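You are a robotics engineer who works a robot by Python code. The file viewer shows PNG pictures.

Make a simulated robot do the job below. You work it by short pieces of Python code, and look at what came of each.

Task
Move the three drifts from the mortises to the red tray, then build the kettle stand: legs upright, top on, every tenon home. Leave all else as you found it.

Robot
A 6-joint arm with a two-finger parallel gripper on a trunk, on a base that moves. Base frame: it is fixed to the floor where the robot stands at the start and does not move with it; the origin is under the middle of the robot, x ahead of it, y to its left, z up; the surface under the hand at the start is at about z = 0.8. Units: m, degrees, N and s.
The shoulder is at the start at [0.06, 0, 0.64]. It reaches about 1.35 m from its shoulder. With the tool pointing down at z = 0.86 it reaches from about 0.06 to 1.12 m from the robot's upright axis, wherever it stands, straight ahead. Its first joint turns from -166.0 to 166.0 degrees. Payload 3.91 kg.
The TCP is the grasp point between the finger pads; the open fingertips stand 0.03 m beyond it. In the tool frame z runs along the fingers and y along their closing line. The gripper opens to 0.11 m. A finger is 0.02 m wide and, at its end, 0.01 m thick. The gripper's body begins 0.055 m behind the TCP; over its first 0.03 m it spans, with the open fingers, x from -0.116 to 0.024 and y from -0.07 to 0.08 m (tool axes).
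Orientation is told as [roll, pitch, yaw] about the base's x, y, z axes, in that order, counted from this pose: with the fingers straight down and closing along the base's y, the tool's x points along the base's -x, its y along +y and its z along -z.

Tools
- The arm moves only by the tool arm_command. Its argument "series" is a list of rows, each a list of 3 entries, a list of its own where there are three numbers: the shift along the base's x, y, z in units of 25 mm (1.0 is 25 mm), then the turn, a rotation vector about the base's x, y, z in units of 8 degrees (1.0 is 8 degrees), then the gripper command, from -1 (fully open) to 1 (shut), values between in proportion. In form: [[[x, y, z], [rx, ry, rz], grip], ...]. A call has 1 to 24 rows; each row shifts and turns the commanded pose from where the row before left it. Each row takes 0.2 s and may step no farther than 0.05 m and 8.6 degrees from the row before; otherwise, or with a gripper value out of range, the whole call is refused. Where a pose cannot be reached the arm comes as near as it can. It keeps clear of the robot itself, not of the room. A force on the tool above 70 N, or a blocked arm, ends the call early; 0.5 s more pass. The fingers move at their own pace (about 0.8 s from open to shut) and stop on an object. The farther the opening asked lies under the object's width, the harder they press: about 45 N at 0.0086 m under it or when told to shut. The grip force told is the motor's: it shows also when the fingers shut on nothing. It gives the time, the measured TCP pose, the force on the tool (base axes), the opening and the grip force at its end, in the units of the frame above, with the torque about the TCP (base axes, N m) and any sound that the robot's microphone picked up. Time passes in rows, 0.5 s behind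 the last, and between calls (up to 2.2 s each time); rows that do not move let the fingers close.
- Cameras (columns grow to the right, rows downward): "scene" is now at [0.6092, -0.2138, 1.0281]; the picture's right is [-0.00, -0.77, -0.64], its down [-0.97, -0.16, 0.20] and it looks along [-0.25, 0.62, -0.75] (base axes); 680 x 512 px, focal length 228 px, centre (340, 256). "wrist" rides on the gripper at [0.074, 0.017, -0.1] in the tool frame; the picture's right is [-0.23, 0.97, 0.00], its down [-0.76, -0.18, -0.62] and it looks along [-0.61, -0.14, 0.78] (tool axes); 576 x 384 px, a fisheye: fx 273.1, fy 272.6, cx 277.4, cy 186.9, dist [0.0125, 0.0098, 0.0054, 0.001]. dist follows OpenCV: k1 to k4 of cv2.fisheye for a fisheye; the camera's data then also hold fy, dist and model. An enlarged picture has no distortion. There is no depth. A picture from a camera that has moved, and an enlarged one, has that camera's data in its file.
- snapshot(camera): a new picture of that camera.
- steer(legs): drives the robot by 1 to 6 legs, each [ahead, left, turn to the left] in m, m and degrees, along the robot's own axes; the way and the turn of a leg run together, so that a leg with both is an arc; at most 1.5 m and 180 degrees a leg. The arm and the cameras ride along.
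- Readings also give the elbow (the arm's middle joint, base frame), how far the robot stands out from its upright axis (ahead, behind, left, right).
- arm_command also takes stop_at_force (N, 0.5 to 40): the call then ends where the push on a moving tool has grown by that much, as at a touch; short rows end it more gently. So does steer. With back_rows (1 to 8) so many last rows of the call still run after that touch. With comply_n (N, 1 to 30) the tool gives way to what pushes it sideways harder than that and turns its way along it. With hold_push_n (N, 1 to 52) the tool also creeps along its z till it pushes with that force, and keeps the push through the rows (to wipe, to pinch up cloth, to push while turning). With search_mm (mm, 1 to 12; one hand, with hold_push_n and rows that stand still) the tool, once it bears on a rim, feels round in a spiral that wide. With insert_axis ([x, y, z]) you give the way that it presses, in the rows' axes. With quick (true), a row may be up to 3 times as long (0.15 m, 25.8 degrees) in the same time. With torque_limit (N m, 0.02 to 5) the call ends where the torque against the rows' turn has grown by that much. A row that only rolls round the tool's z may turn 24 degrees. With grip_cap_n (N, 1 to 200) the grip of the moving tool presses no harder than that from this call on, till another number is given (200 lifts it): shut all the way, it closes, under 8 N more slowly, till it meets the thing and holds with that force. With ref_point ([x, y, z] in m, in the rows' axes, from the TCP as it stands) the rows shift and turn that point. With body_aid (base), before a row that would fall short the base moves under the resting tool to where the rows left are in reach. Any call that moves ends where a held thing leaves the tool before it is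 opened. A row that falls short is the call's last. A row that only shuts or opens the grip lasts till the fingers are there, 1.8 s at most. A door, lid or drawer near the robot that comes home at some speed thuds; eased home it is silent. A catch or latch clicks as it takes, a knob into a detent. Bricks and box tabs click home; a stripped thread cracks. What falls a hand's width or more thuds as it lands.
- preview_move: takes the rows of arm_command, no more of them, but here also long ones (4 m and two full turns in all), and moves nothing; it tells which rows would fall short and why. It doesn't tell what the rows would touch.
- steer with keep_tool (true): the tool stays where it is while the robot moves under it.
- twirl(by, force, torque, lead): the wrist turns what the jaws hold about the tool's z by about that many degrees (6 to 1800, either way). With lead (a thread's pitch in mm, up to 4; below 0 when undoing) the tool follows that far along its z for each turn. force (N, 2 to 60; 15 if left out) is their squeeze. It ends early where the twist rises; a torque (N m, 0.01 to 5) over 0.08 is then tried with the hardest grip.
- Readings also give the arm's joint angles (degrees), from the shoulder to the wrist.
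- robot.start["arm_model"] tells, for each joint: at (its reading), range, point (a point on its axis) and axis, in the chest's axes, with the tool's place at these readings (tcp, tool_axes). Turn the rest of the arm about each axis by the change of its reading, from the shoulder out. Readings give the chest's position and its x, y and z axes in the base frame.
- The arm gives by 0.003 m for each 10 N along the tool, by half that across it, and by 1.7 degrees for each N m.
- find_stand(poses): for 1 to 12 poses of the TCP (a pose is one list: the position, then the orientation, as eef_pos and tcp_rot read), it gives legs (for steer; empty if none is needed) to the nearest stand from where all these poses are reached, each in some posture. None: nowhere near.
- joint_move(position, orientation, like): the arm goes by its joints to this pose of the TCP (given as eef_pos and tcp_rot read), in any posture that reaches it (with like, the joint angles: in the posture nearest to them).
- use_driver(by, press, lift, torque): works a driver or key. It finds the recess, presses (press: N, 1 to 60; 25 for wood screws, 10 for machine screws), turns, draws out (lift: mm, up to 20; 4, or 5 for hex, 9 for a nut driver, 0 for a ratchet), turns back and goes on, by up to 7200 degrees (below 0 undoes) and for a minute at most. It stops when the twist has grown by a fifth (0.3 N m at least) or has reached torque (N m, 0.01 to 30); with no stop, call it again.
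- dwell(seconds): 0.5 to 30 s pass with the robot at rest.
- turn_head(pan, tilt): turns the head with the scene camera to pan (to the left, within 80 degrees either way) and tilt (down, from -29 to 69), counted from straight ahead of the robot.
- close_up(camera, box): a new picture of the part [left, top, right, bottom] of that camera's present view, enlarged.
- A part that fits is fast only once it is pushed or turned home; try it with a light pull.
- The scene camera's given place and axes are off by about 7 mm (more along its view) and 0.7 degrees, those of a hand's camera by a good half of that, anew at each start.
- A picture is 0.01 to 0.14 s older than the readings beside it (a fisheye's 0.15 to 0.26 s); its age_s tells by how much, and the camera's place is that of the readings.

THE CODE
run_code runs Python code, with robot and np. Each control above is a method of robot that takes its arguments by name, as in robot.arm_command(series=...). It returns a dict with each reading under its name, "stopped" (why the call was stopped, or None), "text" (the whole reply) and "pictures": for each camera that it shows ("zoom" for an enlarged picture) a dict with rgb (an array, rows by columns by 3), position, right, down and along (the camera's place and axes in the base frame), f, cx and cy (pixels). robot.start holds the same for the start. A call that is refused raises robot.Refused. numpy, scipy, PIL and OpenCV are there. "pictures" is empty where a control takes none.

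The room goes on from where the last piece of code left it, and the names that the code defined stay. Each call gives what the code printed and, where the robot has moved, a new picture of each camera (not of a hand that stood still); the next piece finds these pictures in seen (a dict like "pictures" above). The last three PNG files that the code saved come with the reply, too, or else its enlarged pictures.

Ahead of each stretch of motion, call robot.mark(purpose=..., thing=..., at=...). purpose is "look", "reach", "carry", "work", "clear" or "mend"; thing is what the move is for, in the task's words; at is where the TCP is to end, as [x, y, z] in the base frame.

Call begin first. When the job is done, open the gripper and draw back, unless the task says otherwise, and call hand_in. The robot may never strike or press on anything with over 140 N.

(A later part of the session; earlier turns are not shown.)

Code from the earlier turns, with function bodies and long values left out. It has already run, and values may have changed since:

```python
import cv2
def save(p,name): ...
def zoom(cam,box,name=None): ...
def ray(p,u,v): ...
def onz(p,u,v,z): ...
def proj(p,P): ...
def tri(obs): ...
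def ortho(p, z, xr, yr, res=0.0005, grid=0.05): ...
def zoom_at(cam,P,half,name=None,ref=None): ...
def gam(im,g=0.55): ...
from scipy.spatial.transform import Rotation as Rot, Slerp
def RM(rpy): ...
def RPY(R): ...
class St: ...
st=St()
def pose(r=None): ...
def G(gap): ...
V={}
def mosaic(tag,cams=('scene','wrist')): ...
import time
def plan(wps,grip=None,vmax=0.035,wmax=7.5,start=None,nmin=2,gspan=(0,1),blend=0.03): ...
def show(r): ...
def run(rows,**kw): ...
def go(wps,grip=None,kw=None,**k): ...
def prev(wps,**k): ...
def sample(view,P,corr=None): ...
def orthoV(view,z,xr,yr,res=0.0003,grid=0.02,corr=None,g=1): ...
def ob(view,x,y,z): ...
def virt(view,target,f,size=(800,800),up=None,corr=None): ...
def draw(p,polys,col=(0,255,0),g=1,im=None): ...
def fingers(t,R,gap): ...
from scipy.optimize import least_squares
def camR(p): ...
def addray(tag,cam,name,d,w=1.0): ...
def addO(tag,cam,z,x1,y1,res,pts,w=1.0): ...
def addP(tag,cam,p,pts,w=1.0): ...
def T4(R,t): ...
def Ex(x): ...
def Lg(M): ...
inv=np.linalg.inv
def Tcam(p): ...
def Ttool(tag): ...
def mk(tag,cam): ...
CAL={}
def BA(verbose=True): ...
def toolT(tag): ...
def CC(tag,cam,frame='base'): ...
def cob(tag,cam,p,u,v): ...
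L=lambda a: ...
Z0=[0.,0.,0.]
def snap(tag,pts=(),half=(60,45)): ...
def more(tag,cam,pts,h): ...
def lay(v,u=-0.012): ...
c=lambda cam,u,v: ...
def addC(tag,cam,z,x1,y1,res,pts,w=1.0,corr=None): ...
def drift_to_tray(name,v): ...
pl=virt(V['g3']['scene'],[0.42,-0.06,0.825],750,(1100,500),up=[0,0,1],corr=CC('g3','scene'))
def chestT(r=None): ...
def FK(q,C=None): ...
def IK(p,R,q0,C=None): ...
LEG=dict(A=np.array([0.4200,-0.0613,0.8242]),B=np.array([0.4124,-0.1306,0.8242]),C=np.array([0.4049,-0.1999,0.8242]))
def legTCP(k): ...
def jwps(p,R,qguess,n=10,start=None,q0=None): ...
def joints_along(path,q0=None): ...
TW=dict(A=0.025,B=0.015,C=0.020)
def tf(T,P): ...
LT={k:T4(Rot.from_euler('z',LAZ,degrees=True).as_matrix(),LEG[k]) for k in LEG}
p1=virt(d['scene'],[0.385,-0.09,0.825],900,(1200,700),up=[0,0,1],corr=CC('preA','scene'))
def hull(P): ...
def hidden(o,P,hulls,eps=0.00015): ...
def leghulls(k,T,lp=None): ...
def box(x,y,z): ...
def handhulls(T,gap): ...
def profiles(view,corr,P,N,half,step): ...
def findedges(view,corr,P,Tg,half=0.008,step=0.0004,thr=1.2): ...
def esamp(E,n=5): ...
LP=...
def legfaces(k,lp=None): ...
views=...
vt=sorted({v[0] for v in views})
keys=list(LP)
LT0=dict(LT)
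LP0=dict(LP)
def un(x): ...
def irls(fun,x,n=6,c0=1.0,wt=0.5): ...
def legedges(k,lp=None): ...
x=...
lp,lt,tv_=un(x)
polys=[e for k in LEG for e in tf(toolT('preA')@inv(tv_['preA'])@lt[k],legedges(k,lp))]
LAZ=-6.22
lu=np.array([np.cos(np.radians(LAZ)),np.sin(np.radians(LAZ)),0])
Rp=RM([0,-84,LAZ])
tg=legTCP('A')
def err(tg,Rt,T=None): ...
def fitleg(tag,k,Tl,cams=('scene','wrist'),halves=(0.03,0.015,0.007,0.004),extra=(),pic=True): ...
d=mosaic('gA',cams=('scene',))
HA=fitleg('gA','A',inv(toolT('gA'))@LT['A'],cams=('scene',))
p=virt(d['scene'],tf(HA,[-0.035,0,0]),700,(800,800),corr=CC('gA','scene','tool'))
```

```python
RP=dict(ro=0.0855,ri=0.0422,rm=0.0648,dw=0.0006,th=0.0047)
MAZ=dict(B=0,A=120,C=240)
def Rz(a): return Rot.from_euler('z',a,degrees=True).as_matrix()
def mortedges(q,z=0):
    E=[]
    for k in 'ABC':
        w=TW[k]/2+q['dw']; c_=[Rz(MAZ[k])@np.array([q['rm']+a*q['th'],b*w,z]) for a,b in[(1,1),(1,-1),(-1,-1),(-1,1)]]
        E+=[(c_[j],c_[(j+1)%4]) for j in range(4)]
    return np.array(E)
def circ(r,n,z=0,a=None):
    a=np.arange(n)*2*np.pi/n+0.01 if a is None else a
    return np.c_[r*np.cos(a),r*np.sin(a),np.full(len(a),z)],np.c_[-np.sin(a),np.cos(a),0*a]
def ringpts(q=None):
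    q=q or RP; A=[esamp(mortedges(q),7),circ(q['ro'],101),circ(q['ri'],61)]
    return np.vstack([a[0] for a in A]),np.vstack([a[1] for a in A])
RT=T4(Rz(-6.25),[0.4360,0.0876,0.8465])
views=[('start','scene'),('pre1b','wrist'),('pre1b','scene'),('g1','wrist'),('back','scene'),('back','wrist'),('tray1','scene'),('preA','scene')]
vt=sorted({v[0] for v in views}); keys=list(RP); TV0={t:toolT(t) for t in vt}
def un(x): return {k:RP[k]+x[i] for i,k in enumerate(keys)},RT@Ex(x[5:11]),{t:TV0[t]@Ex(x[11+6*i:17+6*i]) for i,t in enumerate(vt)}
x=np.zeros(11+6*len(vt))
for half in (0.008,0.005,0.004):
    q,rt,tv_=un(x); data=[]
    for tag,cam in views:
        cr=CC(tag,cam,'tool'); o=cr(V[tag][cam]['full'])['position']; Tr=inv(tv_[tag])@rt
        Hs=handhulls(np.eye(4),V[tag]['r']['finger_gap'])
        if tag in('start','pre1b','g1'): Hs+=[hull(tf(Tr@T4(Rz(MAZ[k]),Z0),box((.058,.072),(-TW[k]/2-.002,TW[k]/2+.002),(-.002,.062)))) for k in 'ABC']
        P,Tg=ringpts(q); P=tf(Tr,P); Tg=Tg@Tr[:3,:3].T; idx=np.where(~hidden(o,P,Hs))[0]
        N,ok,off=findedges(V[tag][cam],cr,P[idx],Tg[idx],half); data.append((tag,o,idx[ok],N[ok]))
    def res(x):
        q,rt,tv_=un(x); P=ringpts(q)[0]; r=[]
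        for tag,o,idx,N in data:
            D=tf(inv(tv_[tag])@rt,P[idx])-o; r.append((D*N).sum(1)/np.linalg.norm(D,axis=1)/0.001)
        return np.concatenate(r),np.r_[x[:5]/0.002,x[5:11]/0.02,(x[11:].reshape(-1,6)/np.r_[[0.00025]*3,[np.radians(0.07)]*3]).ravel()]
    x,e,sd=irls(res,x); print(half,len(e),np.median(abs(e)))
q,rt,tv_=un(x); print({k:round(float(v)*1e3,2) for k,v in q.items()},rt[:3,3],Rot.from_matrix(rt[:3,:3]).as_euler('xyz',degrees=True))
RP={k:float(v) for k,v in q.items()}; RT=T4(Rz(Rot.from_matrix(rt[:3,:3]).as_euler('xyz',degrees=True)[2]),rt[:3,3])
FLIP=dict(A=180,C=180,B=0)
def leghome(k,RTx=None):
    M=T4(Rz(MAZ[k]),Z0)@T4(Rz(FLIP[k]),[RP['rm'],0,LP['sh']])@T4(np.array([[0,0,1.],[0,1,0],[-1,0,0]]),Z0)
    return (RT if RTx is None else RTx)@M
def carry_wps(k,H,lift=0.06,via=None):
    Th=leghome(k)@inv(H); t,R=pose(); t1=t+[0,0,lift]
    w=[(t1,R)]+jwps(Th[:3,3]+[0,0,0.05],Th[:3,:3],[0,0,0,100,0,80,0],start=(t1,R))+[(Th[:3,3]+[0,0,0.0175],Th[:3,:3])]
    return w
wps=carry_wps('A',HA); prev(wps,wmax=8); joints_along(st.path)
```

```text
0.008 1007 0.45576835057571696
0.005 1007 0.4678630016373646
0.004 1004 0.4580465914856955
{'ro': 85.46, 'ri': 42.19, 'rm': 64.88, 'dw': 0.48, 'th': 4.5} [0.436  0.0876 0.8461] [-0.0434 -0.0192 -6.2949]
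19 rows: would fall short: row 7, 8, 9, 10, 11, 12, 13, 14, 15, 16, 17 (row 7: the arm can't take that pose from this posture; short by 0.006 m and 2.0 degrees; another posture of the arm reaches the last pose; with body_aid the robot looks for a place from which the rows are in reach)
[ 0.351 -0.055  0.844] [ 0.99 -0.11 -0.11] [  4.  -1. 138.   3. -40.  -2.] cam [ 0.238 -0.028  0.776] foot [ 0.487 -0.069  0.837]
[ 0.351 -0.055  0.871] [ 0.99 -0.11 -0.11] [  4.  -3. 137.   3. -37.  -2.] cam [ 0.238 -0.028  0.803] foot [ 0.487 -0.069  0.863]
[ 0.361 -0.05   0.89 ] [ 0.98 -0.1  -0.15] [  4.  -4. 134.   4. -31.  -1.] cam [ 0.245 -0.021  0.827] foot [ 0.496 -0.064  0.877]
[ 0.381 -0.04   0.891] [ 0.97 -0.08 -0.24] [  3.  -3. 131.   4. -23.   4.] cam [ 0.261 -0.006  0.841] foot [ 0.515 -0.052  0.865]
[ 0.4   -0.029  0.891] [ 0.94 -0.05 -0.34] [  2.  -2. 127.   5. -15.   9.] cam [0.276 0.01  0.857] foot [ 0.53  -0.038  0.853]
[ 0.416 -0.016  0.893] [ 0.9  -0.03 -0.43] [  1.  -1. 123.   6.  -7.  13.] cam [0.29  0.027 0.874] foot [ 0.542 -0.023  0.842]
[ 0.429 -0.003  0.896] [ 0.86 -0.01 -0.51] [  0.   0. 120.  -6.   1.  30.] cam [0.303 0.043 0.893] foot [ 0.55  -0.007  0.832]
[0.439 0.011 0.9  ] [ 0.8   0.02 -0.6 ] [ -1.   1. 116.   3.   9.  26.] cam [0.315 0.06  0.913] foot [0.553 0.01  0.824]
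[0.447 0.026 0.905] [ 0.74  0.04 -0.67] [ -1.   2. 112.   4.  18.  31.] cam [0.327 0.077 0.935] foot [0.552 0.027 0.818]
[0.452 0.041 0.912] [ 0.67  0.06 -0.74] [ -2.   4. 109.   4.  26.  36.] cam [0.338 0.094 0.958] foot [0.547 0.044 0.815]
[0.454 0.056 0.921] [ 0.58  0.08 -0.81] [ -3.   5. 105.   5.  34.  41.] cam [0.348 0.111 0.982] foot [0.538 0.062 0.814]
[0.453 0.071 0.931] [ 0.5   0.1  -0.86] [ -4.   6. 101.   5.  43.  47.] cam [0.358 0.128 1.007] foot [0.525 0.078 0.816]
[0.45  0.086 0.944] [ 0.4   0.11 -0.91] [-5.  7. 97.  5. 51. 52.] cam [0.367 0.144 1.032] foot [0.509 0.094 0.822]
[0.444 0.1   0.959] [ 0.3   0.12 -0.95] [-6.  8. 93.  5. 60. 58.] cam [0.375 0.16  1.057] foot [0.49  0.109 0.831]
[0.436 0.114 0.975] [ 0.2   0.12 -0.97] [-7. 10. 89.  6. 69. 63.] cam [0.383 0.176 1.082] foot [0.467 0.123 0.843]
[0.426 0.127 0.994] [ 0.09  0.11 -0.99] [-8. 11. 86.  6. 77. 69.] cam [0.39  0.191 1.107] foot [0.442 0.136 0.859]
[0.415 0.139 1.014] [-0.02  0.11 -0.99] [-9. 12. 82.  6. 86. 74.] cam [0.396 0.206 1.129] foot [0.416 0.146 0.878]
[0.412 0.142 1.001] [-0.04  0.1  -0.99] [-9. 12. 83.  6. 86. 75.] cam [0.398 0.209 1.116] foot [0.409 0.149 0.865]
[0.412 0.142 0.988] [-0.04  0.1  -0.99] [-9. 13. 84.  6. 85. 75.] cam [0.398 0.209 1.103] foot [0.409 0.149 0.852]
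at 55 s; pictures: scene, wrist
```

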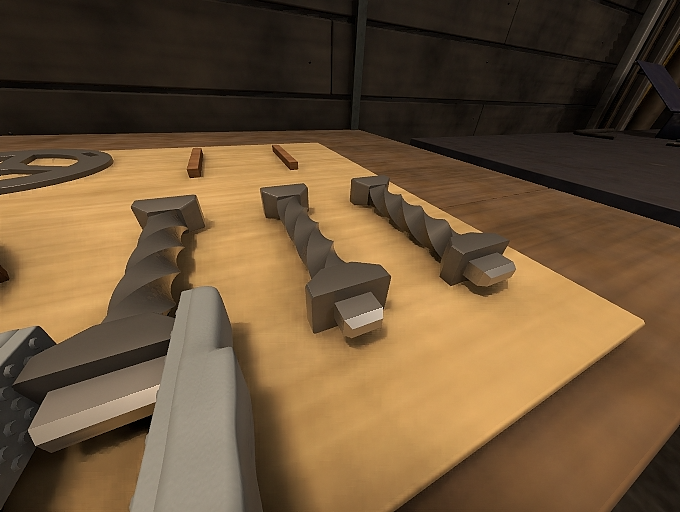

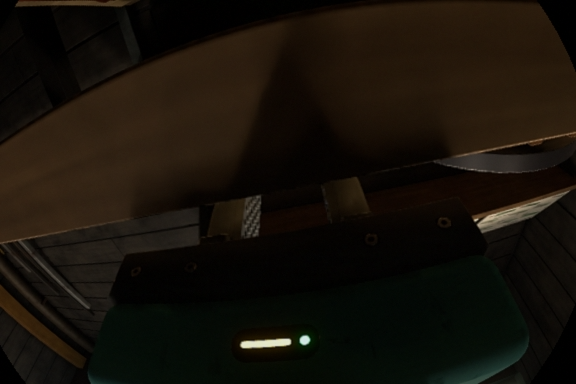

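```python
def arc(pa,Ra,qa,pb,Rb,qb,bulge,n=14):
    qa=IK(pa,Ra,qa); qb=IK(pb,Rb,qb); qm=(qa+qb)/2
    Tm=FK(qm); f=lambda x: FK(qm+np.array([x[0],x[1],0,x[2],0,-x[1]-x[2],0]))[:3,3]-Tm[:3,3]-np.array(bulge)
    x=least_squares(f,np.zeros(3)).x; dq=np.array([x[0],x[1],0,x[2],0,-x[1]-x[2],0]); out=[]
    for s in np.linspace(0,1,n+1)[1:]:
        T=FK(qa+(qb-qa)*s+dq*4*s*(1-s)); out.append((T[:3,3],T[:3,:3]))
    return out
def best_rows(wps,**k):
    cands=[]
    for wm in np.arange(8.2,5.9,-0.3):
        rows=plan(wps,wmax=wm,**k)
        if len(rows)>24: break
        q=np.array(st.r['joint angles'],float); J=[]
        for p,R in st.path: q=IK(p,R,q); J.append(q)
        J=np.array(J); txt=robot.preview_move(series=rows)['text']
        print(round(wm,1),len(rows),'min|j5|',round(abs(J[:,5]).min(),1),'max dj4',round(abs(np.diff(J[:,4])).max()),txt[:60])
        if txt.startswith('every'): cands.append((abs(np.diff(J[:,4])).max(),rows,st.path))
    cands.sort(key=lambda c_:c_[0]); st.path=cands[0][2]; return cands[0][1]
def carry_wps(k,H,lift=0.06,bulge=(-0.02,0,0.08)):
    Th=leghome(k)@inv(H); t,R=pose(); t1=t+[0,0,lift]
    return [(t1,R)]+arc(t1,R,st.r['joint angles'],Th[:3,3]+[0,0,0.035],Th[:3,:3],[0,0,0,100,0,80,0],bulge)
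rows=best_rows(carry_wps('A',HA)); joints_along(st.path)
```

```text
8.2 17 min|j5| 1.1 max dj4 6 would fall short: row 6, 7, 8, 9, 10, 11, 12, 13, 14, 15, 16
7.9 18 min|j5| 1.6 max dj4 4 would fall short: row 7, 8, 9, 10, 11, 12, 13, 14, 15, 16, 1
7.6 19 min|j5| 4.0 max dj4 3 every row is in reach
7.3 19 min|j5| 3.5 max dj4 3 would fall short: row 7, 8, 9, 10, 11, 12, 13, 14, 15, 16, 1
7.0 20 min|j5| 2.6 max dj4 3 would fall short: row 7, 8, 9, 10, 11, 12, 13, 14, 15, 16, 1
6.7 21 min|j5| 0.4 max dj4 15 would fall short: row 7, 8, 9, 10, 11, 12, 13, 14, 15, 16, 1
6.4 21 min|j5| 0.8 max dj4 8 would fall short: row 7, 8, 9, 10, 11, 12, 13, 14, 15, 16, 1
6.1 22 min|j5| 1.0 max dj4 6 would fall short: row 8, 9, 10, 11, 12, 13, 14, 15, 16, 17, 
[ 0.351 -0.055  0.844] [ 0.99 -0.11 -0.11] [  4.  -1. 138.   3. -40.  -2.] cam [ 0.238 -0.028  0.776] foot [ 0.487 -0.069  0.837]
[ 0.351 -0.055  0.87 ] [ 0.99 -0.11 -0.11] [  4.  -3. 137.   3. -37.  -2.] cam [ 0.238 -0.028  0.803] foot [ 0.487 -0.069  0.863]
[ 0.36  -0.051  0.896] [ 0.98 -0.1  -0.15] [  4.  -5. 134.   4. -31.  -1.] cam [ 0.244 -0.023  0.833] foot [ 0.495 -0.065  0.884]
[ 0.379 -0.041  0.91 ] [ 0.97 -0.08 -0.23] [  3.  -5. 130.   4. -22.   4.] cam [ 0.259 -0.008  0.859] foot [ 0.513 -0.053  0.886]
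[ 0.395 -0.03   0.923] [ 0.95 -0.05 -0.32] [  2.  -4. 126.   4. -13.   8.] cam [0.272 0.007 0.886] foot [ 0.526 -0.04   0.887]
[ 0.408 -0.019  0.936] [ 0.91 -0.03 -0.41] [  2.  -4. 122.   5.  -4.  12.] cam [0.282 0.023 0.914] foot [ 0.535 -0.025  0.888]
[ 0.418 -0.006  0.948] [ 0.87 -0.   -0.49] [  1.  -3. 118.   3.   5.  20.] cam [0.291 0.038 0.941] foot [ 0.54  -0.01   0.888]
[0.424 0.007 0.96 ] [ 0.82  0.02 -0.57] [ -0.  -2. 114.   4.  13.  24.] cam [0.299 0.054 0.968] foot [0.54  0.006 0.889]
[0.428 0.02  0.97 ] [ 0.77  0.04 -0.64] [ -1.  -2. 110.   4.  21.  28.] cam [0.305 0.07  0.994] foot [0.537 0.022 0.888]
[0.43  0.034 0.98 ] [ 0.7   0.06 -0.71] [ -2.  -1. 107.   5.  29.  33.] cam [0.312 0.085 1.019] foot [0.53  0.038 0.887]
[0.43  0.047 0.988] [ 0.63  0.08 -0.77] [ -3.   0. 103.   5.  37.  38.] cam [0.319 0.1   1.042] foot [0.52  0.053 0.886]
[0.429 0.061 0.995] [ 0.55  0.1  -0.83] [ -4.   2. 100.   5.  45.  43.] cam [0.326 0.116 1.063] foot [0.508 0.069 0.885]
[0.426 0.075 1.001] [ 0.46  0.11 -0.88] [-5.  3. 97.  5. 52. 49.] cam [0.335 0.131 1.081] foot [0.494 0.084 0.883]
[0.423 0.088 1.005] [ 0.37  0.12 -0.92] [-5.  5. 94.  5. 59. 54.] cam [0.344 0.146 1.097] foot [0.479 0.098 0.881]
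[0.42  0.101 1.008] [ 0.28  0.12 -0.95] [-6.  6. 91.  6. 66. 59.] cam [0.355 0.161 1.109] foot [0.462 0.111 0.878]
[0.417 0.114 1.009] [ 0.18  0.12 -0.98] [-7.  8. 88.  6. 73. 64.] cam [0.367 0.176 1.117] foot [0.445 0.124 0.876]
[0.414 0.127 1.008] [ 0.08  0.12 -0.99] [-8. 10. 85.  6. 79. 69.] cam [0.38  0.191 1.121] foot [0.429 0.135 0.873]
[0.413 0.137 1.006] [-0.    0.11 -0.99] [-9. 12. 83.  6. 84. 73.] cam [0.392 0.203 1.121] foot [0.416 0.144 0.87 ]
[0.412 0.142 1.005] [-0.04  0.1  -0.99] [-9. 12. 82.  6. 87. 75.] cam [0.398 0.209 1.12 ] foot [0.409 0.149 0.869]
at 55 s; pictures: scene, wrist
```

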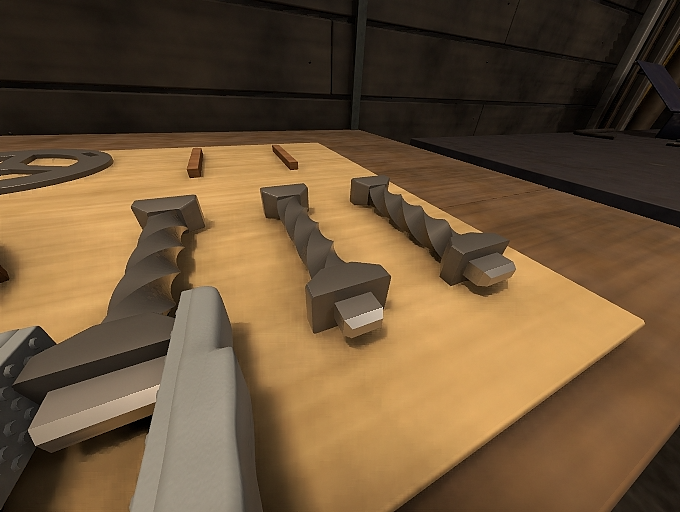

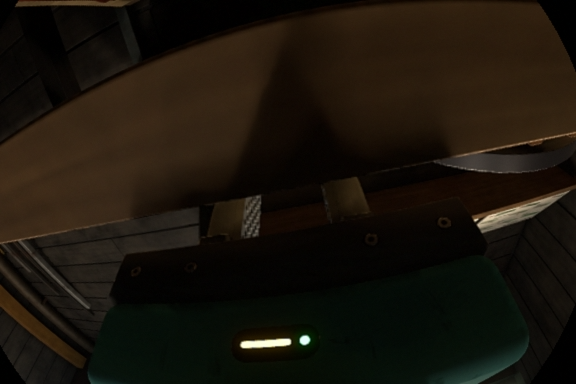

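```python
def jcheck(p0,Ra,q0,p1,Rb,q1,n=10):
    w=jwps(p1,Rb,q1,n=n,start=(p0,Ra),q0=q0)
    for p,R in w: print(np.round(p,3),'cam',np.round(p+R@[0.08,0.014,-0.107],3),'foot',np.round(p+R@[-0.01,0,0.136],3),'tips',np.round(p+R@[0,0,0.03],3))
    print(np.round(IK(p0,Ra,q0)),np.round(st.qb)); return st.qb
Th=leghome('A')@inv(HA); t,R=pose()
qb=jcheck(t+[0,0.01,0.19],R,st.r['joint angles'],Th[:3,3]+[0,0,0.055],Th[:3,:3],[0,0,0,100,0,80,0])
```

```text
[ 0.379 -0.025  1.014] cam [0.257 0.008 0.967] foot [ 0.513 -0.033  0.989] tips [ 0.408 -0.026  1.006]
[ 0.401 -0.004  1.007] cam [0.274 0.033 0.983] foot [ 0.53  -0.007  0.962] tips [ 0.428 -0.004  0.995]
[0.417 0.018 1.001] cam [0.289 0.058 1.002] foot [0.538 0.02  0.938] tips [0.443 0.019 0.986]
[0.428 0.039 0.997] cam [0.304 0.082 1.022] foot [0.538 0.046 0.916] tips [0.451 0.041 0.978]
[0.434 0.059 0.995] cam [0.318 0.106 1.044] foot [0.53  0.069 0.898] tips [0.454 0.063 0.972]
[0.436 0.078 0.995] cam [0.333 0.128 1.066] foot [0.515 0.091 0.884] tips [0.452 0.083 0.97 ]
[0.434 0.096 0.998] cam [0.349 0.149 1.087] foot [0.495 0.109 0.876] tips [0.446 0.101 0.97 ]
[0.429 0.113 1.003] cam [0.365 0.17  1.107] foot [0.469 0.125 0.874] tips [0.437 0.118 0.975]
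[0.421 0.128 1.012] cam [0.382 0.19  1.125] foot [0.441 0.137 0.878] tips [0.425 0.132 0.983]
[0.412 0.142 1.025] cam [0.398 0.209 1.14 ] foot [0.41  0.147 0.889] tips [0.411 0.145 0.995]
[  3. -12.   0. 126.  10. -19.  -9.] [-9. 13.  0. 80.  6. 89. 76.]
at 55 s; pictures: none, as the robot has not moved
```

```python
robot.mark(purpose='carry',thing='wide leg to its mortise',at=L(Th[:3,3]))
r=go([(t+[0,0,0.03],R),(t+[0,0.01,0.205],R)],vmax=0.04)
assert not r['stopped'] and r['finger_gap']>0.03
save(robot.snapshot(camera='scene')['pictures']['scene'],'a.png')
def jmove(p,R,q):
    r=robot.joint_move(position=L(p),orientation=[float(a) for a in RPY(R)],like=[float(a) for a in q]); st.r=r; show(r); return r
r=jmove(Th[:3,3]+[0,0,0.06],Th[:3,:3],qb)
```

```text
{'time_s': 56.9, 'eef_pos': [0.3507, -0.0426, 1.0355], 'tcp_rot': [-1.2, -83.8, -5.1], 'contact_force': [0.7, -0.5, -2.9], 'wrist_torque': [0.03, 0.21, 0.01], 'finger_gap': 0.0316, 'grasp_force': 45.1, 'joint angles': [2.8, -12.7, 0.0, 125.5, 12.4, -17.1, -11.6], 'stopped': None}
  >> ["joints allow a turn about the tool's z of: [180.0, -160.0]"]
Traceback (most recent call last):
  File "code43", line 8, in <module>
    r=jmove(Th[:3,3]+[0,0,0.06],Th[:3,:3],qb)
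  File "code43", line 7, in jmove
    r=robot.joint_move(position=L(p),orientation=[float(a) for a in RPY(R)],like=[float(a) for a in q]); st.r=r; show(r); return r
Refused: it found no way there; nothing moved
at 57 s; pictures: scene, wrist, a.png
```

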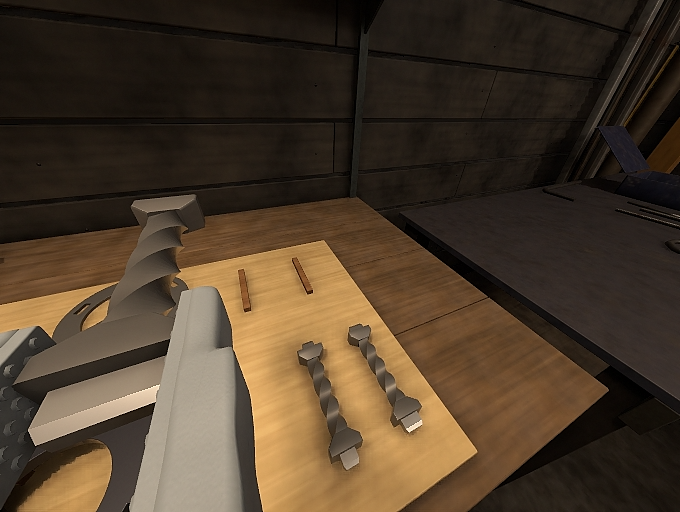

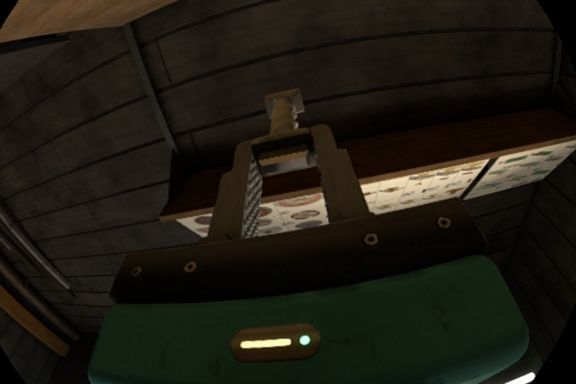

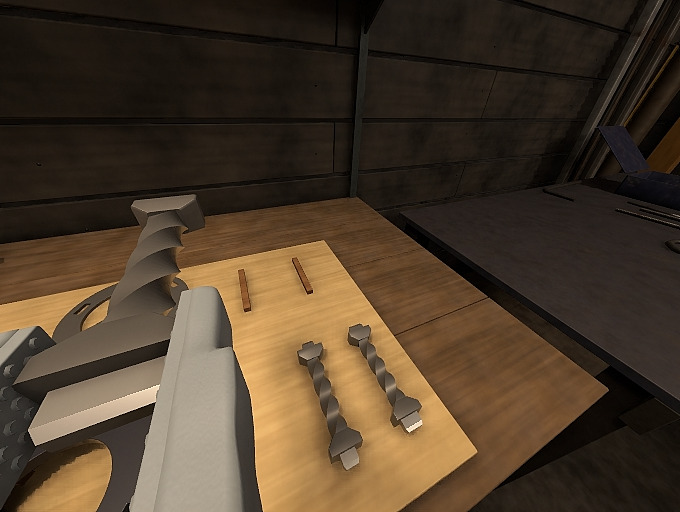

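```python
def arc(pa,Ra,qa,pb,Rb,qb,bulge,n=14,delta=0.):
    qa=IK(pa,Ra,qa); qb=IK(pb,Rb,qb); qm=(qa+qb)/2
    Tm=FK(qm); f=lambda x: FK(qm+np.array([x[0],x[1],0,x[2],0,-x[1]-x[2],0]))[:3,3]-Tm[:3,3]-np.array(bulge)
    x=least_squares(f,np.zeros(3)).x; dq=np.array([x[0],x[1],0,x[2],0,-x[1]-x[2],0]); out=[]
    for s in np.linspace(0,1,n+1)[1:]:
        q=qa+(qb-qa)*s+dq*4*s*(1-s); T=FK(q); out.append((T[:3,3],Rz(delta*np.clip(2-abs(q[5])/12,0,1))@T[:3,:3]))
    return out
t,R=pose()
for wm in (8.2,7.6,7.0,6.4):
    line=''
    for dl in np.arange(-1.5,1.51,0.15):
        rows=plan(arc(t,R,st.r['joint angles'],Th[:3,3]+[0,0,0.035],Th[:3,:3],qb,(0,0,0.035),delta=dl),wmax=wm)
        line+='#' if robot.preview_move(series=rows)['text'].startswith('every') else '.'
    q=np.array(st.r['joint angles'],float); J=[]
    for p,R_ in st.path[:6]: q=IK(p,R_,q); J.append(round(q[5],1))
    print(wm,len(rows),line,J)
```

```text
8.2 16 ...........#####..... [np.float64(-14.1), np.float64(-8.0), np.float64(-1.8), np.float64(-7.7), np.float64(-15.1), np.float64(-22.3)]
7.6 17 ..........######..... [np.float64(-14.3), np.float64(-8.6), np.float64(-2.2), np.float64(6.2), np.float64(13.1), np.float64(19.9)]
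7.0 19 .........########.... [np.float64(-14.6), np.float64(-9.6), np.float64(-3.6), np.float64(3.8), np.float64(9.8), np.float64(15.9)]
6.4 20 ..........######..... [np.float64(-14.7), np.float64(-10.0), np.float64(-4.2), np.float64(2.9), np.float64(8.4), np.float64(14.1)]
at 57 s; pictures: scene, wrist
```

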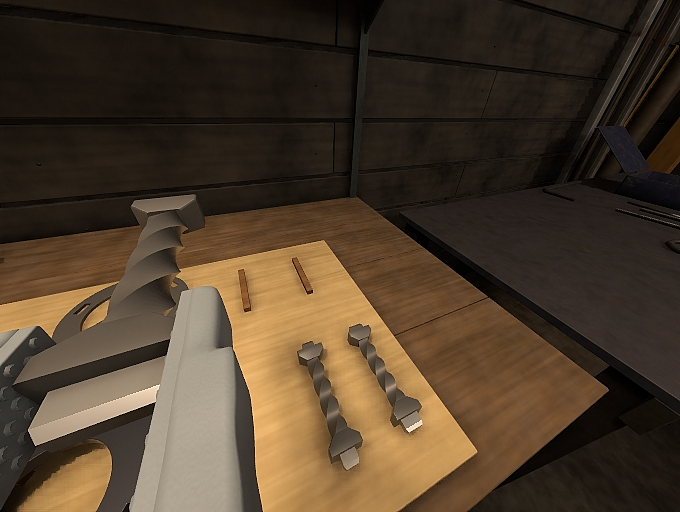

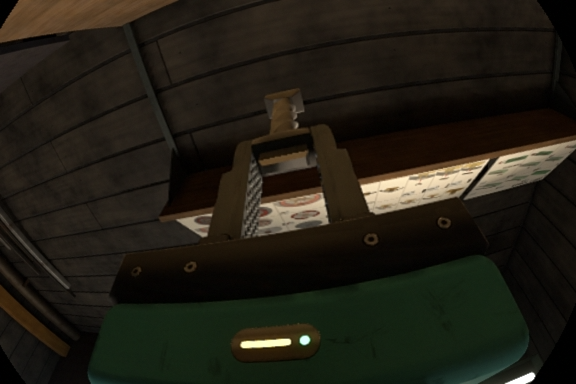

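```python
rows=plan(arc(t,R,st.r['joint angles'],Th[:3,3]+[0,0,0.04],Th[:3,:3],qb,(0,0,0.035),delta=0.38)+[(Th[:3,3]+[0,0,0.02],Th[:3,:3])],wmax=7.0)
txt=robot.preview_move(series=rows)['text']; print(len(rows),txt, [round(float((p+R_@[-0.01,0,0.136])[2]),3) for p,R_ in st.path])
assert txt.startswith('every')
r=run(rows)
```

```text
19 every row is in reach [1.027, 1.019, 1.009, 0.998, 0.987, 0.975, 0.963, 0.95, 0.939, 0.927, 0.917, 0.907, 0.898, 0.89, 0.884, 0.879, 0.875, 0.867, 0.854]
{'time_s': 61.9, 'eef_pos': [0.4127, 0.1408, 0.9898], 'tcp_rot': [-0.1, 6.4, -66.3], 'contact_force': [0.2, 0.2, -2.7], 'wrist_torque': [-0.01, 0.01, 0.0], 'finger_gap': 0.0316, 'grasp_force': 44.7, 'joint angles': [-9.5, 12.1, 0.0, 84.1, 6.2, 85.3, 75.4], 'stopped': None}
  >> ["joints allow a turn about the tool's z of: [90.0, -240.0]"]
at 62 s; pictures: scene, wrist
```

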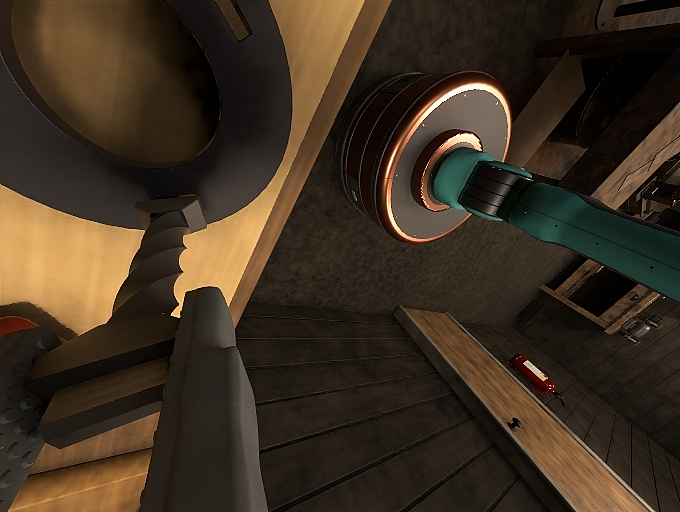

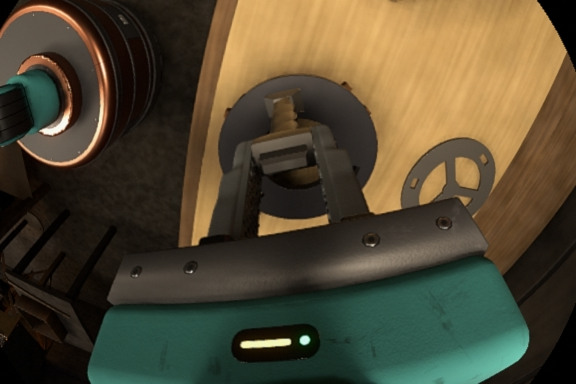

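```python
def look(tag,sc=None,wr=None):
    d=V[tag]={}; d['pose']=pose(); d['r']={k:v for k,v in st.r.items() if k!='pictures'}; CAL['T'].pop(tag,None)
    sc=sc or [(i,j) for i in range(2) for j in range(5)]
    wr=wr or [(205,60),(285,60),(205,135),(285,135)]
    d['scene']=dict(full=robot.snapshot(camera='scene')['pictures']['scene'],tiles=[zoom('scene',[i*127.5,j*96,i*127.5+170,j*96+128]) for i,j in sc])
    d['wrist']=dict(full=robot.snapshot(camera='wrist')['pictures']['wrist'],tiles=[zoom('wrist',[u,v,u+100,v+100]) for u,v in wr])
    return d
def fitobj(tag,P0,Tg0,T0_,Hs,cams=('scene','wrist'),halves=(0.015,0.007,0.004),name='obj',prior=(0.005,0.03)):
    x=np.zeros(6)
    for half in halves:
        T=T0_@Ex(x); P=tf(T,P0); Tg=Tg0@T[:3,:3].T; data=[]
        for cam in cams:
            cr=CC(tag,cam,'tool'); o=cr(V[tag][cam]['full'])['position']; idx=np.where(~hidden(o,P,Hs,eps=-0.0008))[0]
            if len(idx)==0: continue
            N,ok,off=findedges(V[tag][cam],cr,P[idx],Tg[idx],half); data.append((o,idx[ok],N[ok]))
        def res(x):
            r=[]
            for o,idx,N in data:
                D=tf(T0_@Ex(x),P0[idx])-o; r.append((D*N).sum(1)/np.maximum(np.linalg.norm(D,axis=1),0.13)/0.001)
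            return np.concatenate(r),x/np.r_[[prior[0]]*3,[prior[1]]*3]
        x,e,sd=irls(res,x,c0=max(1,half*200))
    print(name,'fit',[len(q[1]) for q in data],'med',round(np.median(abs(e)),2),'shift',np.round(x[:3]*1e3,2),np.round(np.degrees(x[3:]),2),'sd',np.round(sd[:3]*1e3,2),np.round(np.degrees(sd[3:]),2))
    return T0_@Ex(x)
STAND={}
def ringpolys(T): 
    a=np.linspace(0,2*np.pi,121); return [tf(T,circ(RP[k],0,a=a)[0][i:i+2]) for k in('ro','ri') for i in range(0,120,2)]+list(tf(T,mortedges(RP)))
def measure(tag,k,H,new=True):
    if new: look(tag)
    Tt=toolT(tag); H=fitleg(tag,k,H); vis=st.vis
    Hs=leghulls(k,H)+handhulls(np.eye(4),V[tag]['r']['finger_gap'])+sum([leghulls(j,inv(Tt)@leghome(j)) for j in STAND if j!=k],[])
    Tr=fitobj(tag,*ringpts(),inv(Tt)@RT,Hs,name='ring')
    Tv=RT@inv(Tr); Tl=Tv@H; home=leghome(k); tip=[LP['sh']+0.0115,0,0]
    print('tip - home (base, mm)',np.round((tf(Tl,tip)-tf(home,tip))*1e3,2),'top',np.round((tf(Tl,[-.06,0,0])-tf(home,[-.06,0,0]))*1e3,2),'rot',np.round(Rot.from_matrix(Tl[:3,:3]@home[:3,:3].T).as_rotvec(degrees=True),2))
    ims=[]
    for cam,f in(('scene',1300),('wrist',1700)):
        p=virt(V[tag][cam],tf(H,[0.045,0,0]),f,(600,600),corr=CC(tag,cam,'tool')); ims.append(draw(p,vis[cam]+ringpolys(Tr),g=0.6))
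    save(np.hstack(ims),'a.png')
    return H,Tv
HA,Tv=measure('hA','A',HA)
```

```text
leg fit [126, 227] med 0.6 shift [ 0.33 -0.26 -0.63] [ 0.47  0.12 -0.1 ] sd [0.05 0.05 0.04] [0.19 0.04 0.04]
ring fit [105, 88] med 0.7 shift [ 0.16 -0.07  1.28] [-0.15  1.34 -0.78] sd [0.1  0.08 0.14] [0.18 0.26 0.16]
tip - home (base, mm) [-1.85 -0.17 17.07] top [-3.93 -0.12 17.05] rot [-0.03 -0.94  0.48]
at 62 s; pictures: a.png
```

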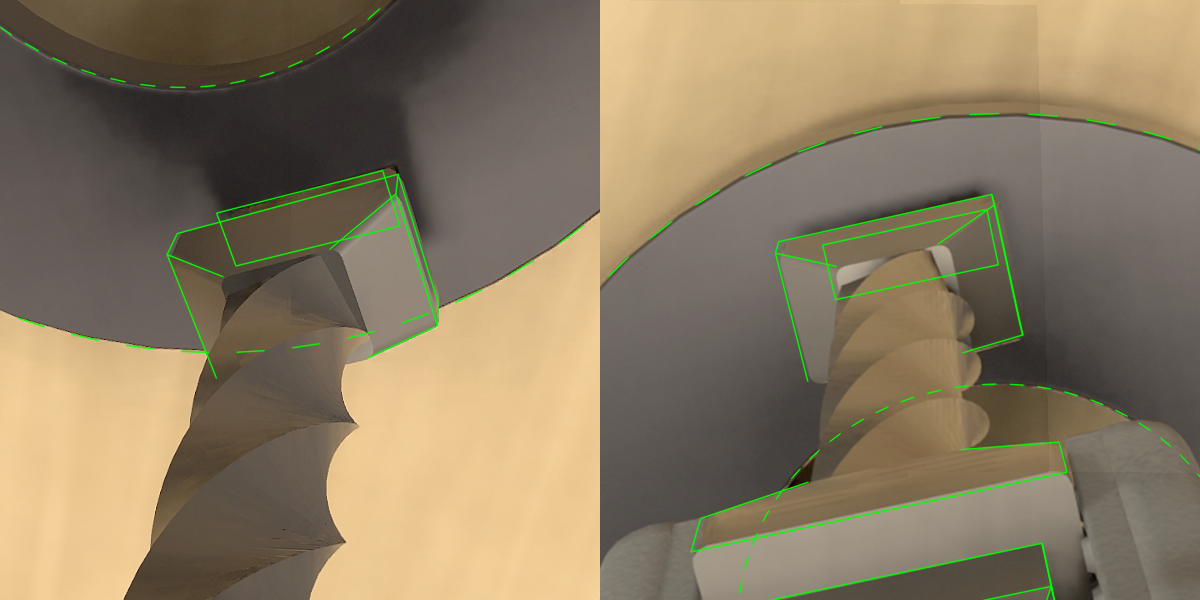

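```python
a=V['gA']['scene']['tiles'][5+3]['rgb']; b=V['hA']['scene']['tiles'][5+3]['rgb']
ga=lambda im: cv2.Canny(cv2.GaussianBlur(gam(im,0.5),(0,0),1.2),12,30)
save(np.dstack([ga(a),ga(b),ga(b)*0]),'b.png')
print([(t_,V[t_]['r']['head pan, tilt']) for t_ in V])
# the top's model
TP=dict(ro=0.0786,ri=0.0522,rm=0.0649,dw=0.0005,th=0.0045,sw=0.0069,hub=0.0138,t=0.005)
def spokeedges(q,z=0):
    return np.array([[Rz(a)@np.array([r_,s*q['sw'],z]) for r_ in(0.008,0.056)] for a in(60,180,300) for s in(1,-1)])
def toppts(q=None):
    q=q or TP; win=np.radians(np.concatenate([a+np.linspace(-48,48,15) for a in(0,120,240)]))
    A=[esamp(mortedges(q),5),circ(q['ro'],61),circ(q['ri'],0,a=win),esamp(spokeedges(q),6)]
    return np.vstack([a[0] for a in A]),np.vstack([a[1] for a in A])
TT0=T4(Rz(181.3),[0.6643,0.0702,0.8197])
more('hA','wrist',[TT0[:3,3],[0.436,0.087,0.846]],55)
def camT(tag,cam): return CAL['M'][mk(tag,cam)]@CAL['E'][cam]
def mkcorr(T):
    def corr(p):
        q=dict(p); q.update(position=T[:3,3],right=T[:3,0],down=T[:3,1],along=T[:3,2]); return q
    return corr
ALL=['start','pre1','pre1b','g1','tray1','g3','tray3','back','preA','gA','hA']
blocks={}; pri=[]
def blk(n,s): blocks[n]=slice(len(pri),len(pri)+len(s)); pri.extend(s)
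s6=lambda a,b:[a]*3+[np.radians(b)]*3
for m in('w','s0','s1'): blk(m,s6(0.0005,0.15))
for t_ in ALL: blk(t_,s6(0.0003,0.08))
for n in('ring','top','A','B','C','HA'): blk(n,s6(0.003,0.1 if n in('ring','top') else 1)[:5]+[0.02])
blk('RP',[0.0005]*5); blk('TP',[0.0005]*6); tk=['ro','ri','rm','dw','th','sw']; lk=list(LP); blk('LP',[0.0003]*len(lk))
B0=dict(w=camT('hA','wrist'),s1=camT('hA','scene'),s0=camT('start','scene'),ring=RT,top=TT0,HA=HA,**LT)
sv=CAL['T']; CAL['T']={}
for t_ in ALL: B0[t_]=toolT(t_)
CAL['T']=sv
def un(x):
    T={n:B0[n]@Ex(x[blocks[n]]) for n in B0}
    rp={k:RP[k]+v for k,v in zip(RP,x[blocks['RP']])}; tp=dict(TP); tp.update({k:TP[k]+v for k,v in zip(tk,x[blocks['TP']])}); lp={k:LP[k]+v for k,v in zip(lk,x[blocks['LP']])}
    PT=dict(ring=ringpts(rp),top=toppts(tp),**{k:esamp(legedges(k,lp),3) for k in 'ABC'}); PT['HA']=esamp(legedges('A',lp),7)
    return T,PT,rp,tp,lp
def rel(T,tag,n): return T['HA'] if n=='HA' else inv(T[tag])@T[n]
x=np.zeros(len(pri)); pri=np.array(pri); t0=time.time()
for half in (0.009,0.005,0.0035):
    T,PT,rp,tp,lp=un(x); data=[]
    for tag in ALL:
        objs=['ring','top','B','C','HA' if tag in('gA','hA') else 'A']; Tr=rel(T,tag,'ring')
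        Hs=handhulls(np.eye(4),V[tag]['r']['finger_gap'])+[hull(box((-.03,.025),(-.07,.07),(-.2,-.07)))]+sum([leghulls(n[-1],rel(T,tag,n),lp) for n in objs[2:]],[])
        Hs+=[hull(tf(rel(T,tag,'B'),box((-.09,.3),(-.1,.5),(-.05,-.0105)))),hull(tf(Tr,np.vstack([circ(0.085,16,-0.0005)[0],circ(0.085,16,-0.03)[0]])))]
        dk={'tray1':'AC','g3':'C'}.get(tag,'ABC' if tag in('start','pre1','pre1b','g1') else '')
        Hs+=[hull(tf(Tr@T4(Rz(MAZ[k]),Z0),box((.058,.072),(-TW[k]/2-.002,TW[k]/2+.002),(-.002,.062)))) for k in dk]
        for cam in('scene','wrist'):
            if not V[tag][cam]['tiles']: continue
            Cc=T[mk(tag,cam)]; cr=mkcorr(Cc)
            for n in objs:
                M=rel(T,tag,n); P=tf(M,PT[n][0]); Tg=PT[n][1]@M[:3,:3].T; idx=np.where(~hidden(Cc[:3,3],P,Hs))[0]
                if len(idx)==0: continue
                N,ok,off=findedges(V[tag][cam],cr,P[idx],Tg[idx],half)
                if ok.sum()>5: data.append((tag,cam,n,idx[ok],N[ok]@Cc[:3,:3]))
    def res(x):
        T,PT,*_=un(x); r=[]
        for tag,cam,n,idx,N in data:
            D=tf(inv(T[mk(tag,cam)])@rel(T,tag,n),PT[n][0][idx]); r.append((D*N).sum(1)/np.maximum(np.linalg.norm(D,axis=1),0.15)/0.001)
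        return np.concatenate(r),x/pri
    x,e,sd=irls(res,x,n=4,wt=0.4); print(half,len(e),np.median(abs(e)),time.time()-t0)
for n,sl in blocks.items():
    y=x[sl]; print(n,np.round(y[:3]*1e3,2),np.round(np.degrees(y[3:]),2),'sd',np.round(sd[sl][:3]*1e3,2)) if n in B0 else print(n,np.round(y*1e3,2))
i=0; o=[]
for tag,cam,n,idx,N in data: o.append('%s/%s/%s:%d:%.2f'%(tag,cam[0],n,len(idx),np.median(abs(e[i:i+len(idx)])))); i+=len(idx)
print(' '.join(o))
```

```text
[('start', [39.4, 14.6]), ('pre1', [39.4, 14.6]), ('pre1b', [-25.1, 29.9]), ('g1', [-25.1, 29.9]), ('up1', [-25.1, 29.9]), ('tray1', [-25.1, 29.9]), ('g3', [-25.1, 29.9]), ('tray3', [-25.1, 29.9]), ('back', [-25.1, 29.9]), ('preA', [-25.1, 29.9]), ('tmp', [-25.1, 29.9]), ('gA', [-25.1, 29.9]), ('hA', [-25.1, 29.9])]
0.009 7821 0.4684056114286334 3.3744423389434814
0.005 7808 0.42406930651323604 6.561756610870361
0.0035 7745 0.401704252091431 9.696316957473755
w [ 0.97 -0.23 -0.11] [ 0.01 -0.15 -0.03] sd [0.2  0.19 0.18]
s0 [-0.03  0.17  0.46] [0.03 0.04 0.16] sd [0.31 0.25 0.23]
s1 [-0.14  0.1   0.3 ] [-0.03 -0.07  0.06] sd [0.19 0.16 0.16]
start [-0.06 -0.34 -0.19] [-0.06 -0.04 -0.05] sd [0.21 0.21 0.22]
pre1 [-0.25 -0.12  0.02] [-0.01 -0.01  0.01] sd [0.19 0.16 0.17]
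pre1b [-0.17 -0.32  0.04] [0.04 0.03 0.03] sd [0.17 0.14 0.16]
g1 [ 0.17  0.1  -0.32] [ 0.   -0.01  0.08] sd [0.16 0.13 0.15]
tray1 [ 0.09 -0.02 -0.24] [0.09 0.03 0.04] sd [0.27 0.25 0.25]
g3 [ 0.21  0.32 -0.03] [-0.01 -0.05  0.04] sd [0.19 0.15 0.17]
tray3 [0.03 0.11 0.05] [-0.01 -0.01  0.02] sd [0.25 0.22 0.24]
back [ 0.11  0.2  -0.34] [ 0.05 -0.01 -0.04] sd [0.24 0.23 0.24]
preA [-0.14  0.45  0.56] [-0.02  0.05  0.01] sd [0.19 0.15 0.19]
gA [0.18 0.22 0.11] [ 0.04  0.01 -0.  ] sd [0.21 0.15 0.19]
hA [ 0.   -0.11  0.56] [ 0.01  0.04 -0.05] sd [0.23 0.22 0.19]
ring [-0.23  0.25 -0.12] [-0.02  0.03 -0.15] sd [0.14 0.2  0.15]
top [ 0.3   0.34 -0.64] [ 0.04 -0.01  0.04] sd [0.2  0.25 0.22]
A [-0.1   0.2   0.06] [ 0.38  0.04 -0.03] sd [0.15 0.21 0.16]
B [-0.16  0.18  0.13] [-0.03  0.04  0.05] sd [0.16 0.22 0.17]
C [-0.21  0.26  0.2 ] [-0.05  0.08 -0.01] sd [0.18 0.25 0.19]
HA [ 0.14  0.6  -0.01] [ 0.18 -0.05 -0.02] sd [0.15 0.2  0.14]
RP [ 0.06  0.04  0.09  0.08 -0.02]
TP [ 0.03 -0.3  -0.01  0.01  0.01 -0.02]
LP [ 0.01 -0.02  0.05 -0.01 -0.01 -0.02 -0.01 -0.   -0.   -0.04  0.04 -0.03 -0.01]
start/s/ring:143:0.23 start/s/top:202:0.16 start/s/B:118:0.31 start/s/C:83:0.42 start/s/A:112:0.42 start/w/ring:40:0.26 start/w/top:199:0.21 start/w/B:93:0.33 start/w/C:76:0.35 start/w/A:81:0.32 pre1/s/ring:77:0.44 pre1/w/ring:129:0.48 pre1/w/top:34:0.56 pre1/w/B:121:0.21 pre1/w/C:121:0.33 pre1/w/A:123:0.28 pre1b/s/ring:112:0.62 pre1b/s/B:99:0.46 pre1b/s/C:112:0.55 pre1b/s/A:108:0.48 pre1b/w/ring:129:0.47 pre1b/w/top:34:0.44 pre1b/w/B:121:0.45 pre1b/w/C:121:0.47 pre1b/w/A:124:0.44 g1/s/ring:77:0.65 g1/s/B:98:0.44 g1/s/C:112:0.48 g1/s/A:105:0.51 g1/w/ring:117:0.43 g1/w/B:127:0.43 g1/w/C:122:0.52 g1/w/A:129:0.37 tray1/s/ring:43:0.21 tray1/s/top:202:0.23 tray1/w/top:18:1.89 g3/s/ring:39:0.71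 g3/s/B:102:0.39 g3/s/C:97:0.29 g3/s/A:107:0.79 g3/w/ring:52:0.43 g3/w/B:106:0.35 g3/w/C:105:0.45 g3/w/A:113:0.35 tray3/s/ring:57:0.20 tray3/s/top:202:0.20 tray3/s/A:20:0.35 tray3/w/top:38:1.66 back/s/ring:246:0.40 back/s/top:202:0.26 back/s/B:112:0.18 back/s/C:59:0.31 back/s/A:108:0.22 back/w/ring:192:1.21 back/w/top:152:0.68 preA/s/ring:27:0.55 preA/s/top:181:0.37 preA/s/B:106:0.56 preA/s/C:95:0.35 preA/s/A:70:0.58 preA/w/ring:40:0.64 preA/w/B:71:1.14 preA/w/C:61:0.74 preA/w/A:46:1.23 gA/s/top:95:0.31 gA/s/B:94:0.53 gA/s/C:92:0.38 gA/s/HA:129:0.39 hA/s/ring:106:1.47 hA/s/HA:108:1.01 hA/w/ring:97:0.90 hA/w/top:123:0.20 hA/w/HA:233:0.45
at 62 s; pictures: b.png
```

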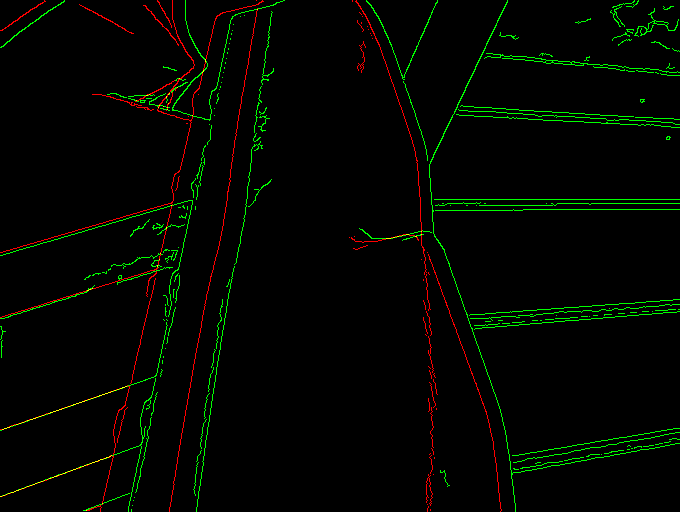

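```python
def globalfit(ALL,objs_of,B0,pri_of):
    blocks={}; pri=[]
    def blk(n,s): blocks[n]=slice(len(pri),len(pri)+len(s)); pri.extend(s)
    for n in B0: blk(n,pri_of(n))
    PT=dict(ring=ringpts(),top=toppts(),**{k:esamp(legedges(k),3) for k in 'ABC'}); PT['ring0']=PT['ring']
    for n in B0:
        if n[0]=='H': PT[n]=esamp(legedges(n[-1]),7)
    un=lambda x:{n:B0[n]@Ex(x[blocks[n]]) for n in B0}
    rel=lambda T,tag,n: T[n] if n[0]=='H' else inv(T[tag])@T[n]
    x=np.zeros(len(pri)); pri=np.array(pri)
    for half in (0.012,0.006,0.0035):
        T=un(x); data=[]
        for tag in ALL:
            objs=objs_of(tag); Tr=rel(T,tag,objs[0])
            Hs=handhulls(np.eye(4),V[tag]['r']['finger_gap'])+[hull(box((-.03,.025),(-.07,.07),(-.2,-.07)))]+sum([leghulls(n[-1],rel(T,tag,n)) for n in objs[2:]],[])
            Hs+=[hull(tf(inv(T[tag])@LT['B'],box((-.09,.3),(-.1,.5),(-.05,-.0105)))),hull(tf(Tr,np.vstack([circ(0.085,16,-0.0005)[0],circ(0.085,16,-0.03)[0]])))]
            dk={'tray1':'AC','g3':'C'}.get(tag,'ABC' if tag in('start','pre1','pre1b','g1') else '')
            Hs+=[hull(tf(Tr@T4(Rz(MAZ[k]),Z0),box((.058,.072),(-TW[k]/2-.002,TW[k]/2+.002),(-.002,.062)))) for k in dk]
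            for cam in('scene','wrist'):
                if not V[tag][cam]['tiles']: continue
                Cc=T[mk(tag,cam)]; cr=mkcorr(Cc)
                for n in objs:
                    M=rel(T,tag,n); P=tf(M,PT[n][0]); Tg=PT[n][1]@M[:3,:3].T; idx=np.where(~hidden(Cc[:3,3],P,Hs))[0]
                    if len(idx)==0: continue
                    N,ok,off=findedges(V[tag][cam],cr,P[idx],Tg[idx],half)
                    if ok.sum()>5: data.append((tag,cam,n,idx[ok],N[ok]@Cc[:3,:3]))
        def res(x):
            T=un(x); r=[]
            for tag,cam,n,idx,N in data:
                D=tf(inv(T[mk(tag,cam)])@rel(T,tag,n),PT[n][0][idx]); r.append((D*N).sum(1)/np.maximum(np.linalg.norm(D,axis=1),0.15)/0.001)
            return np.concatenate(r),x/pri
        x,e,sd=irls(res,x,n=4,wt=0.4); print(half,len(e),np.median(abs(e)))
    for n,sl in blocks.items(): y=x[sl]; print(n,np.round(y[:3]*1e3,2),np.round(np.degrees(y[3:]),2))
    i=0; o=[]
    for tag,cam,n,idx,N in data:
        m=np.median(abs(e[i:i+len(idx)])); i+=len(idx)
        if m>0.7 or tag==ALL[-1]: o.append('%s/%s/%s:%d:%.2f'%(tag,cam[0],n,len(idx),m))
    print(' '.join(o)); return un(x)
RP={k:float(v) for k,v in rp.items()}; TP={k:float(v) for k,v in tp.items()}
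B1={k:v for k,v in B0.items() if k!='HA'}; B1.update(ring0=RT,HgA=HA@Ex(np.array([0,0.0007,0,0,0,0])),HhA=HA,top=T['top'])
pri_of=lambda n: s6(0.0007,0.15) if n in('w','s0','s1') else s6(0.0003,0.08) if n in V else s6(0.003,0.1 if n in('ring','ring0','top') else 1)[:5]+[0.02]
objs_of=lambda tag:['ring0' if tag in('start','pre1','pre1b','g1','tray1','g3') else 'ring','top','B','C','H'+tag if tag in('gA','hA') else 'A']
GT=globalfit(ALL,objs_of,B1,pri_of)
```

```text
0.012 7824 0.5278128674599689
0.006 7819 0.42819148956194486
0.0035 7758 0.3953924085687774
w [ 1.1  -0.42 -0.08] [-0.02 -0.16 -0.04]
s1 [-0.27  0.12  0.29] [-0.02 -0.07  0.07]
s0 [-0.06  0.19  0.66] [0.04 0.06 0.14]
ring [-0.09  0.4  -0.11] [-0.01  0.01 -0.05]
top [ 0.04 -0.13 -0.  ] [ 0.01  0.   -0.  ]
A [-0.11  0.25 -0.01] [ 0.37  0.04 -0.02]
B [-0.14  0.23  0.06] [-0.08  0.03  0.05]
C [-0.18  0.29  0.14] [-0.11  0.07  0.01]
start [-0.08 -0.36 -0.28] [-0.08 -0.05 -0.06]
pre1 [-0.24 -0.12  0.03] [-0.01 -0.01  0.01]
pre1b [-0.14 -0.33  0.11] [0.05 0.02 0.02]
g1 [ 0.17  0.08 -0.26] [ 0.01 -0.01  0.08]
tray1 [ 0.09  0.02 -0.22] [0.09 0.02 0.04]
g3 [ 0.15  0.3  -0.03] [ 0.   -0.05  0.03]
tray3 [0.05 0.04 0.09] [-0.01 -0.01  0.01]
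back [-0.02  0.18 -0.34] [ 0.04 -0.01 -0.03]
preA [-0.13  0.38  0.49] [-0.03  0.05  0.02]
gA [0.21 0.19 0.05] [ 0.03  0.01 -0.  ]
hA [ 0.06 -0.05  0.53] [ 0.01  0.05 -0.03]
ring0 [-0.36  0.28 -0.3 ] [-0.02  0.02 -0.2 ]
HgA [-0.09 -0.15  0.48] [-0.27 -0.13  0.14]
HhA [ 0.24  0.51 -0.17] [ 0.12  0.01 -0.21]
tray1/w/top:17:1.92 g3/s/ring0:39:0.74 g3/s/A:106:0.82 tray3/w/top:38:1.70 back/w/ring:193:1.20 preA/w/ring:40:0.76 preA/w/B:71:1.11 preA/w/A:47:1.41 hA/s/ring:107:1.58 hA/s/HhA:123:0.79 hA/w/ring:98:0.72 hA/w/top:124:0.19 hA/w/HhA:223:0.41
at 62 s; pictures: none, as the robot has not moved
```

```python
CAL['C']={m:GT[m] for m in('w','s0','s1')}
def CC(tag,cam,frame='base'): return mkcorr((toolT(tag) if frame=='base' else np.eye(4))@CAL['C'][mk(tag,cam)])
flat=lambda T: T4(Rz(Rot.from_matrix(T[:3,:3]).as_euler('xyz',degrees=True)[2]),T[:3,3])
RT=flat(GT['ring']); TT0=flat(GT['top'])
for k in 'BC': LT[k]=flat(GT[k]); LEG[k]=LT[k][:3,3].copy()
for t_ in ALL[:-1]: CAL['T'][t_]=GT[t_]
print(RT[:3,3],Lg(RT)[5]*57.296,TT0[:3,3],Lg(TT0)[5]*57.296)
fitobj.__defaults__=(('scene','wrist'),(0.015,0.007,0.004),'obj',(0.002,0.0012))
HA,Tv=measure('hA','A',GT['HhA'],new=False)
print(err(Tv[:3,3],Tv[:3,:3],toolT('hA')),err(Tv[:3,3],Tv[:3,:3],GT['hA']))
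```

```text
[0.436 0.088 0.846] -6.348007267531684 [0.664  0.07   0.8191] -178.661526116939
leg fit [123, 234] med 0.59 shift [0.01 0.02 0.01] [ 0.01 -0.    0.02] sd [0.05 0.05 0.04] [0.19 0.04 0.04]
ring fit [102, 88] med 1.01 shift [-0.1  -0.11  0.93] [ 0.01  0.02 -0.02] sd [0.08 0.07 0.14] [0.06 0.07 0.07]
tip - home (base, mm) [-0.41 -0.03 17.9 ] top [ 0.82  0.19 17.89] rot [-0.1   0.56 -0.36]
(array([-0.05, -0.11,  0.95]), array([ 0.01,  0.02, -0.02])) (array([-0.14, -0.02,  0.43]), array([0.05, 0.04, 0.01]))
at 62 s; pictures: a.png
```

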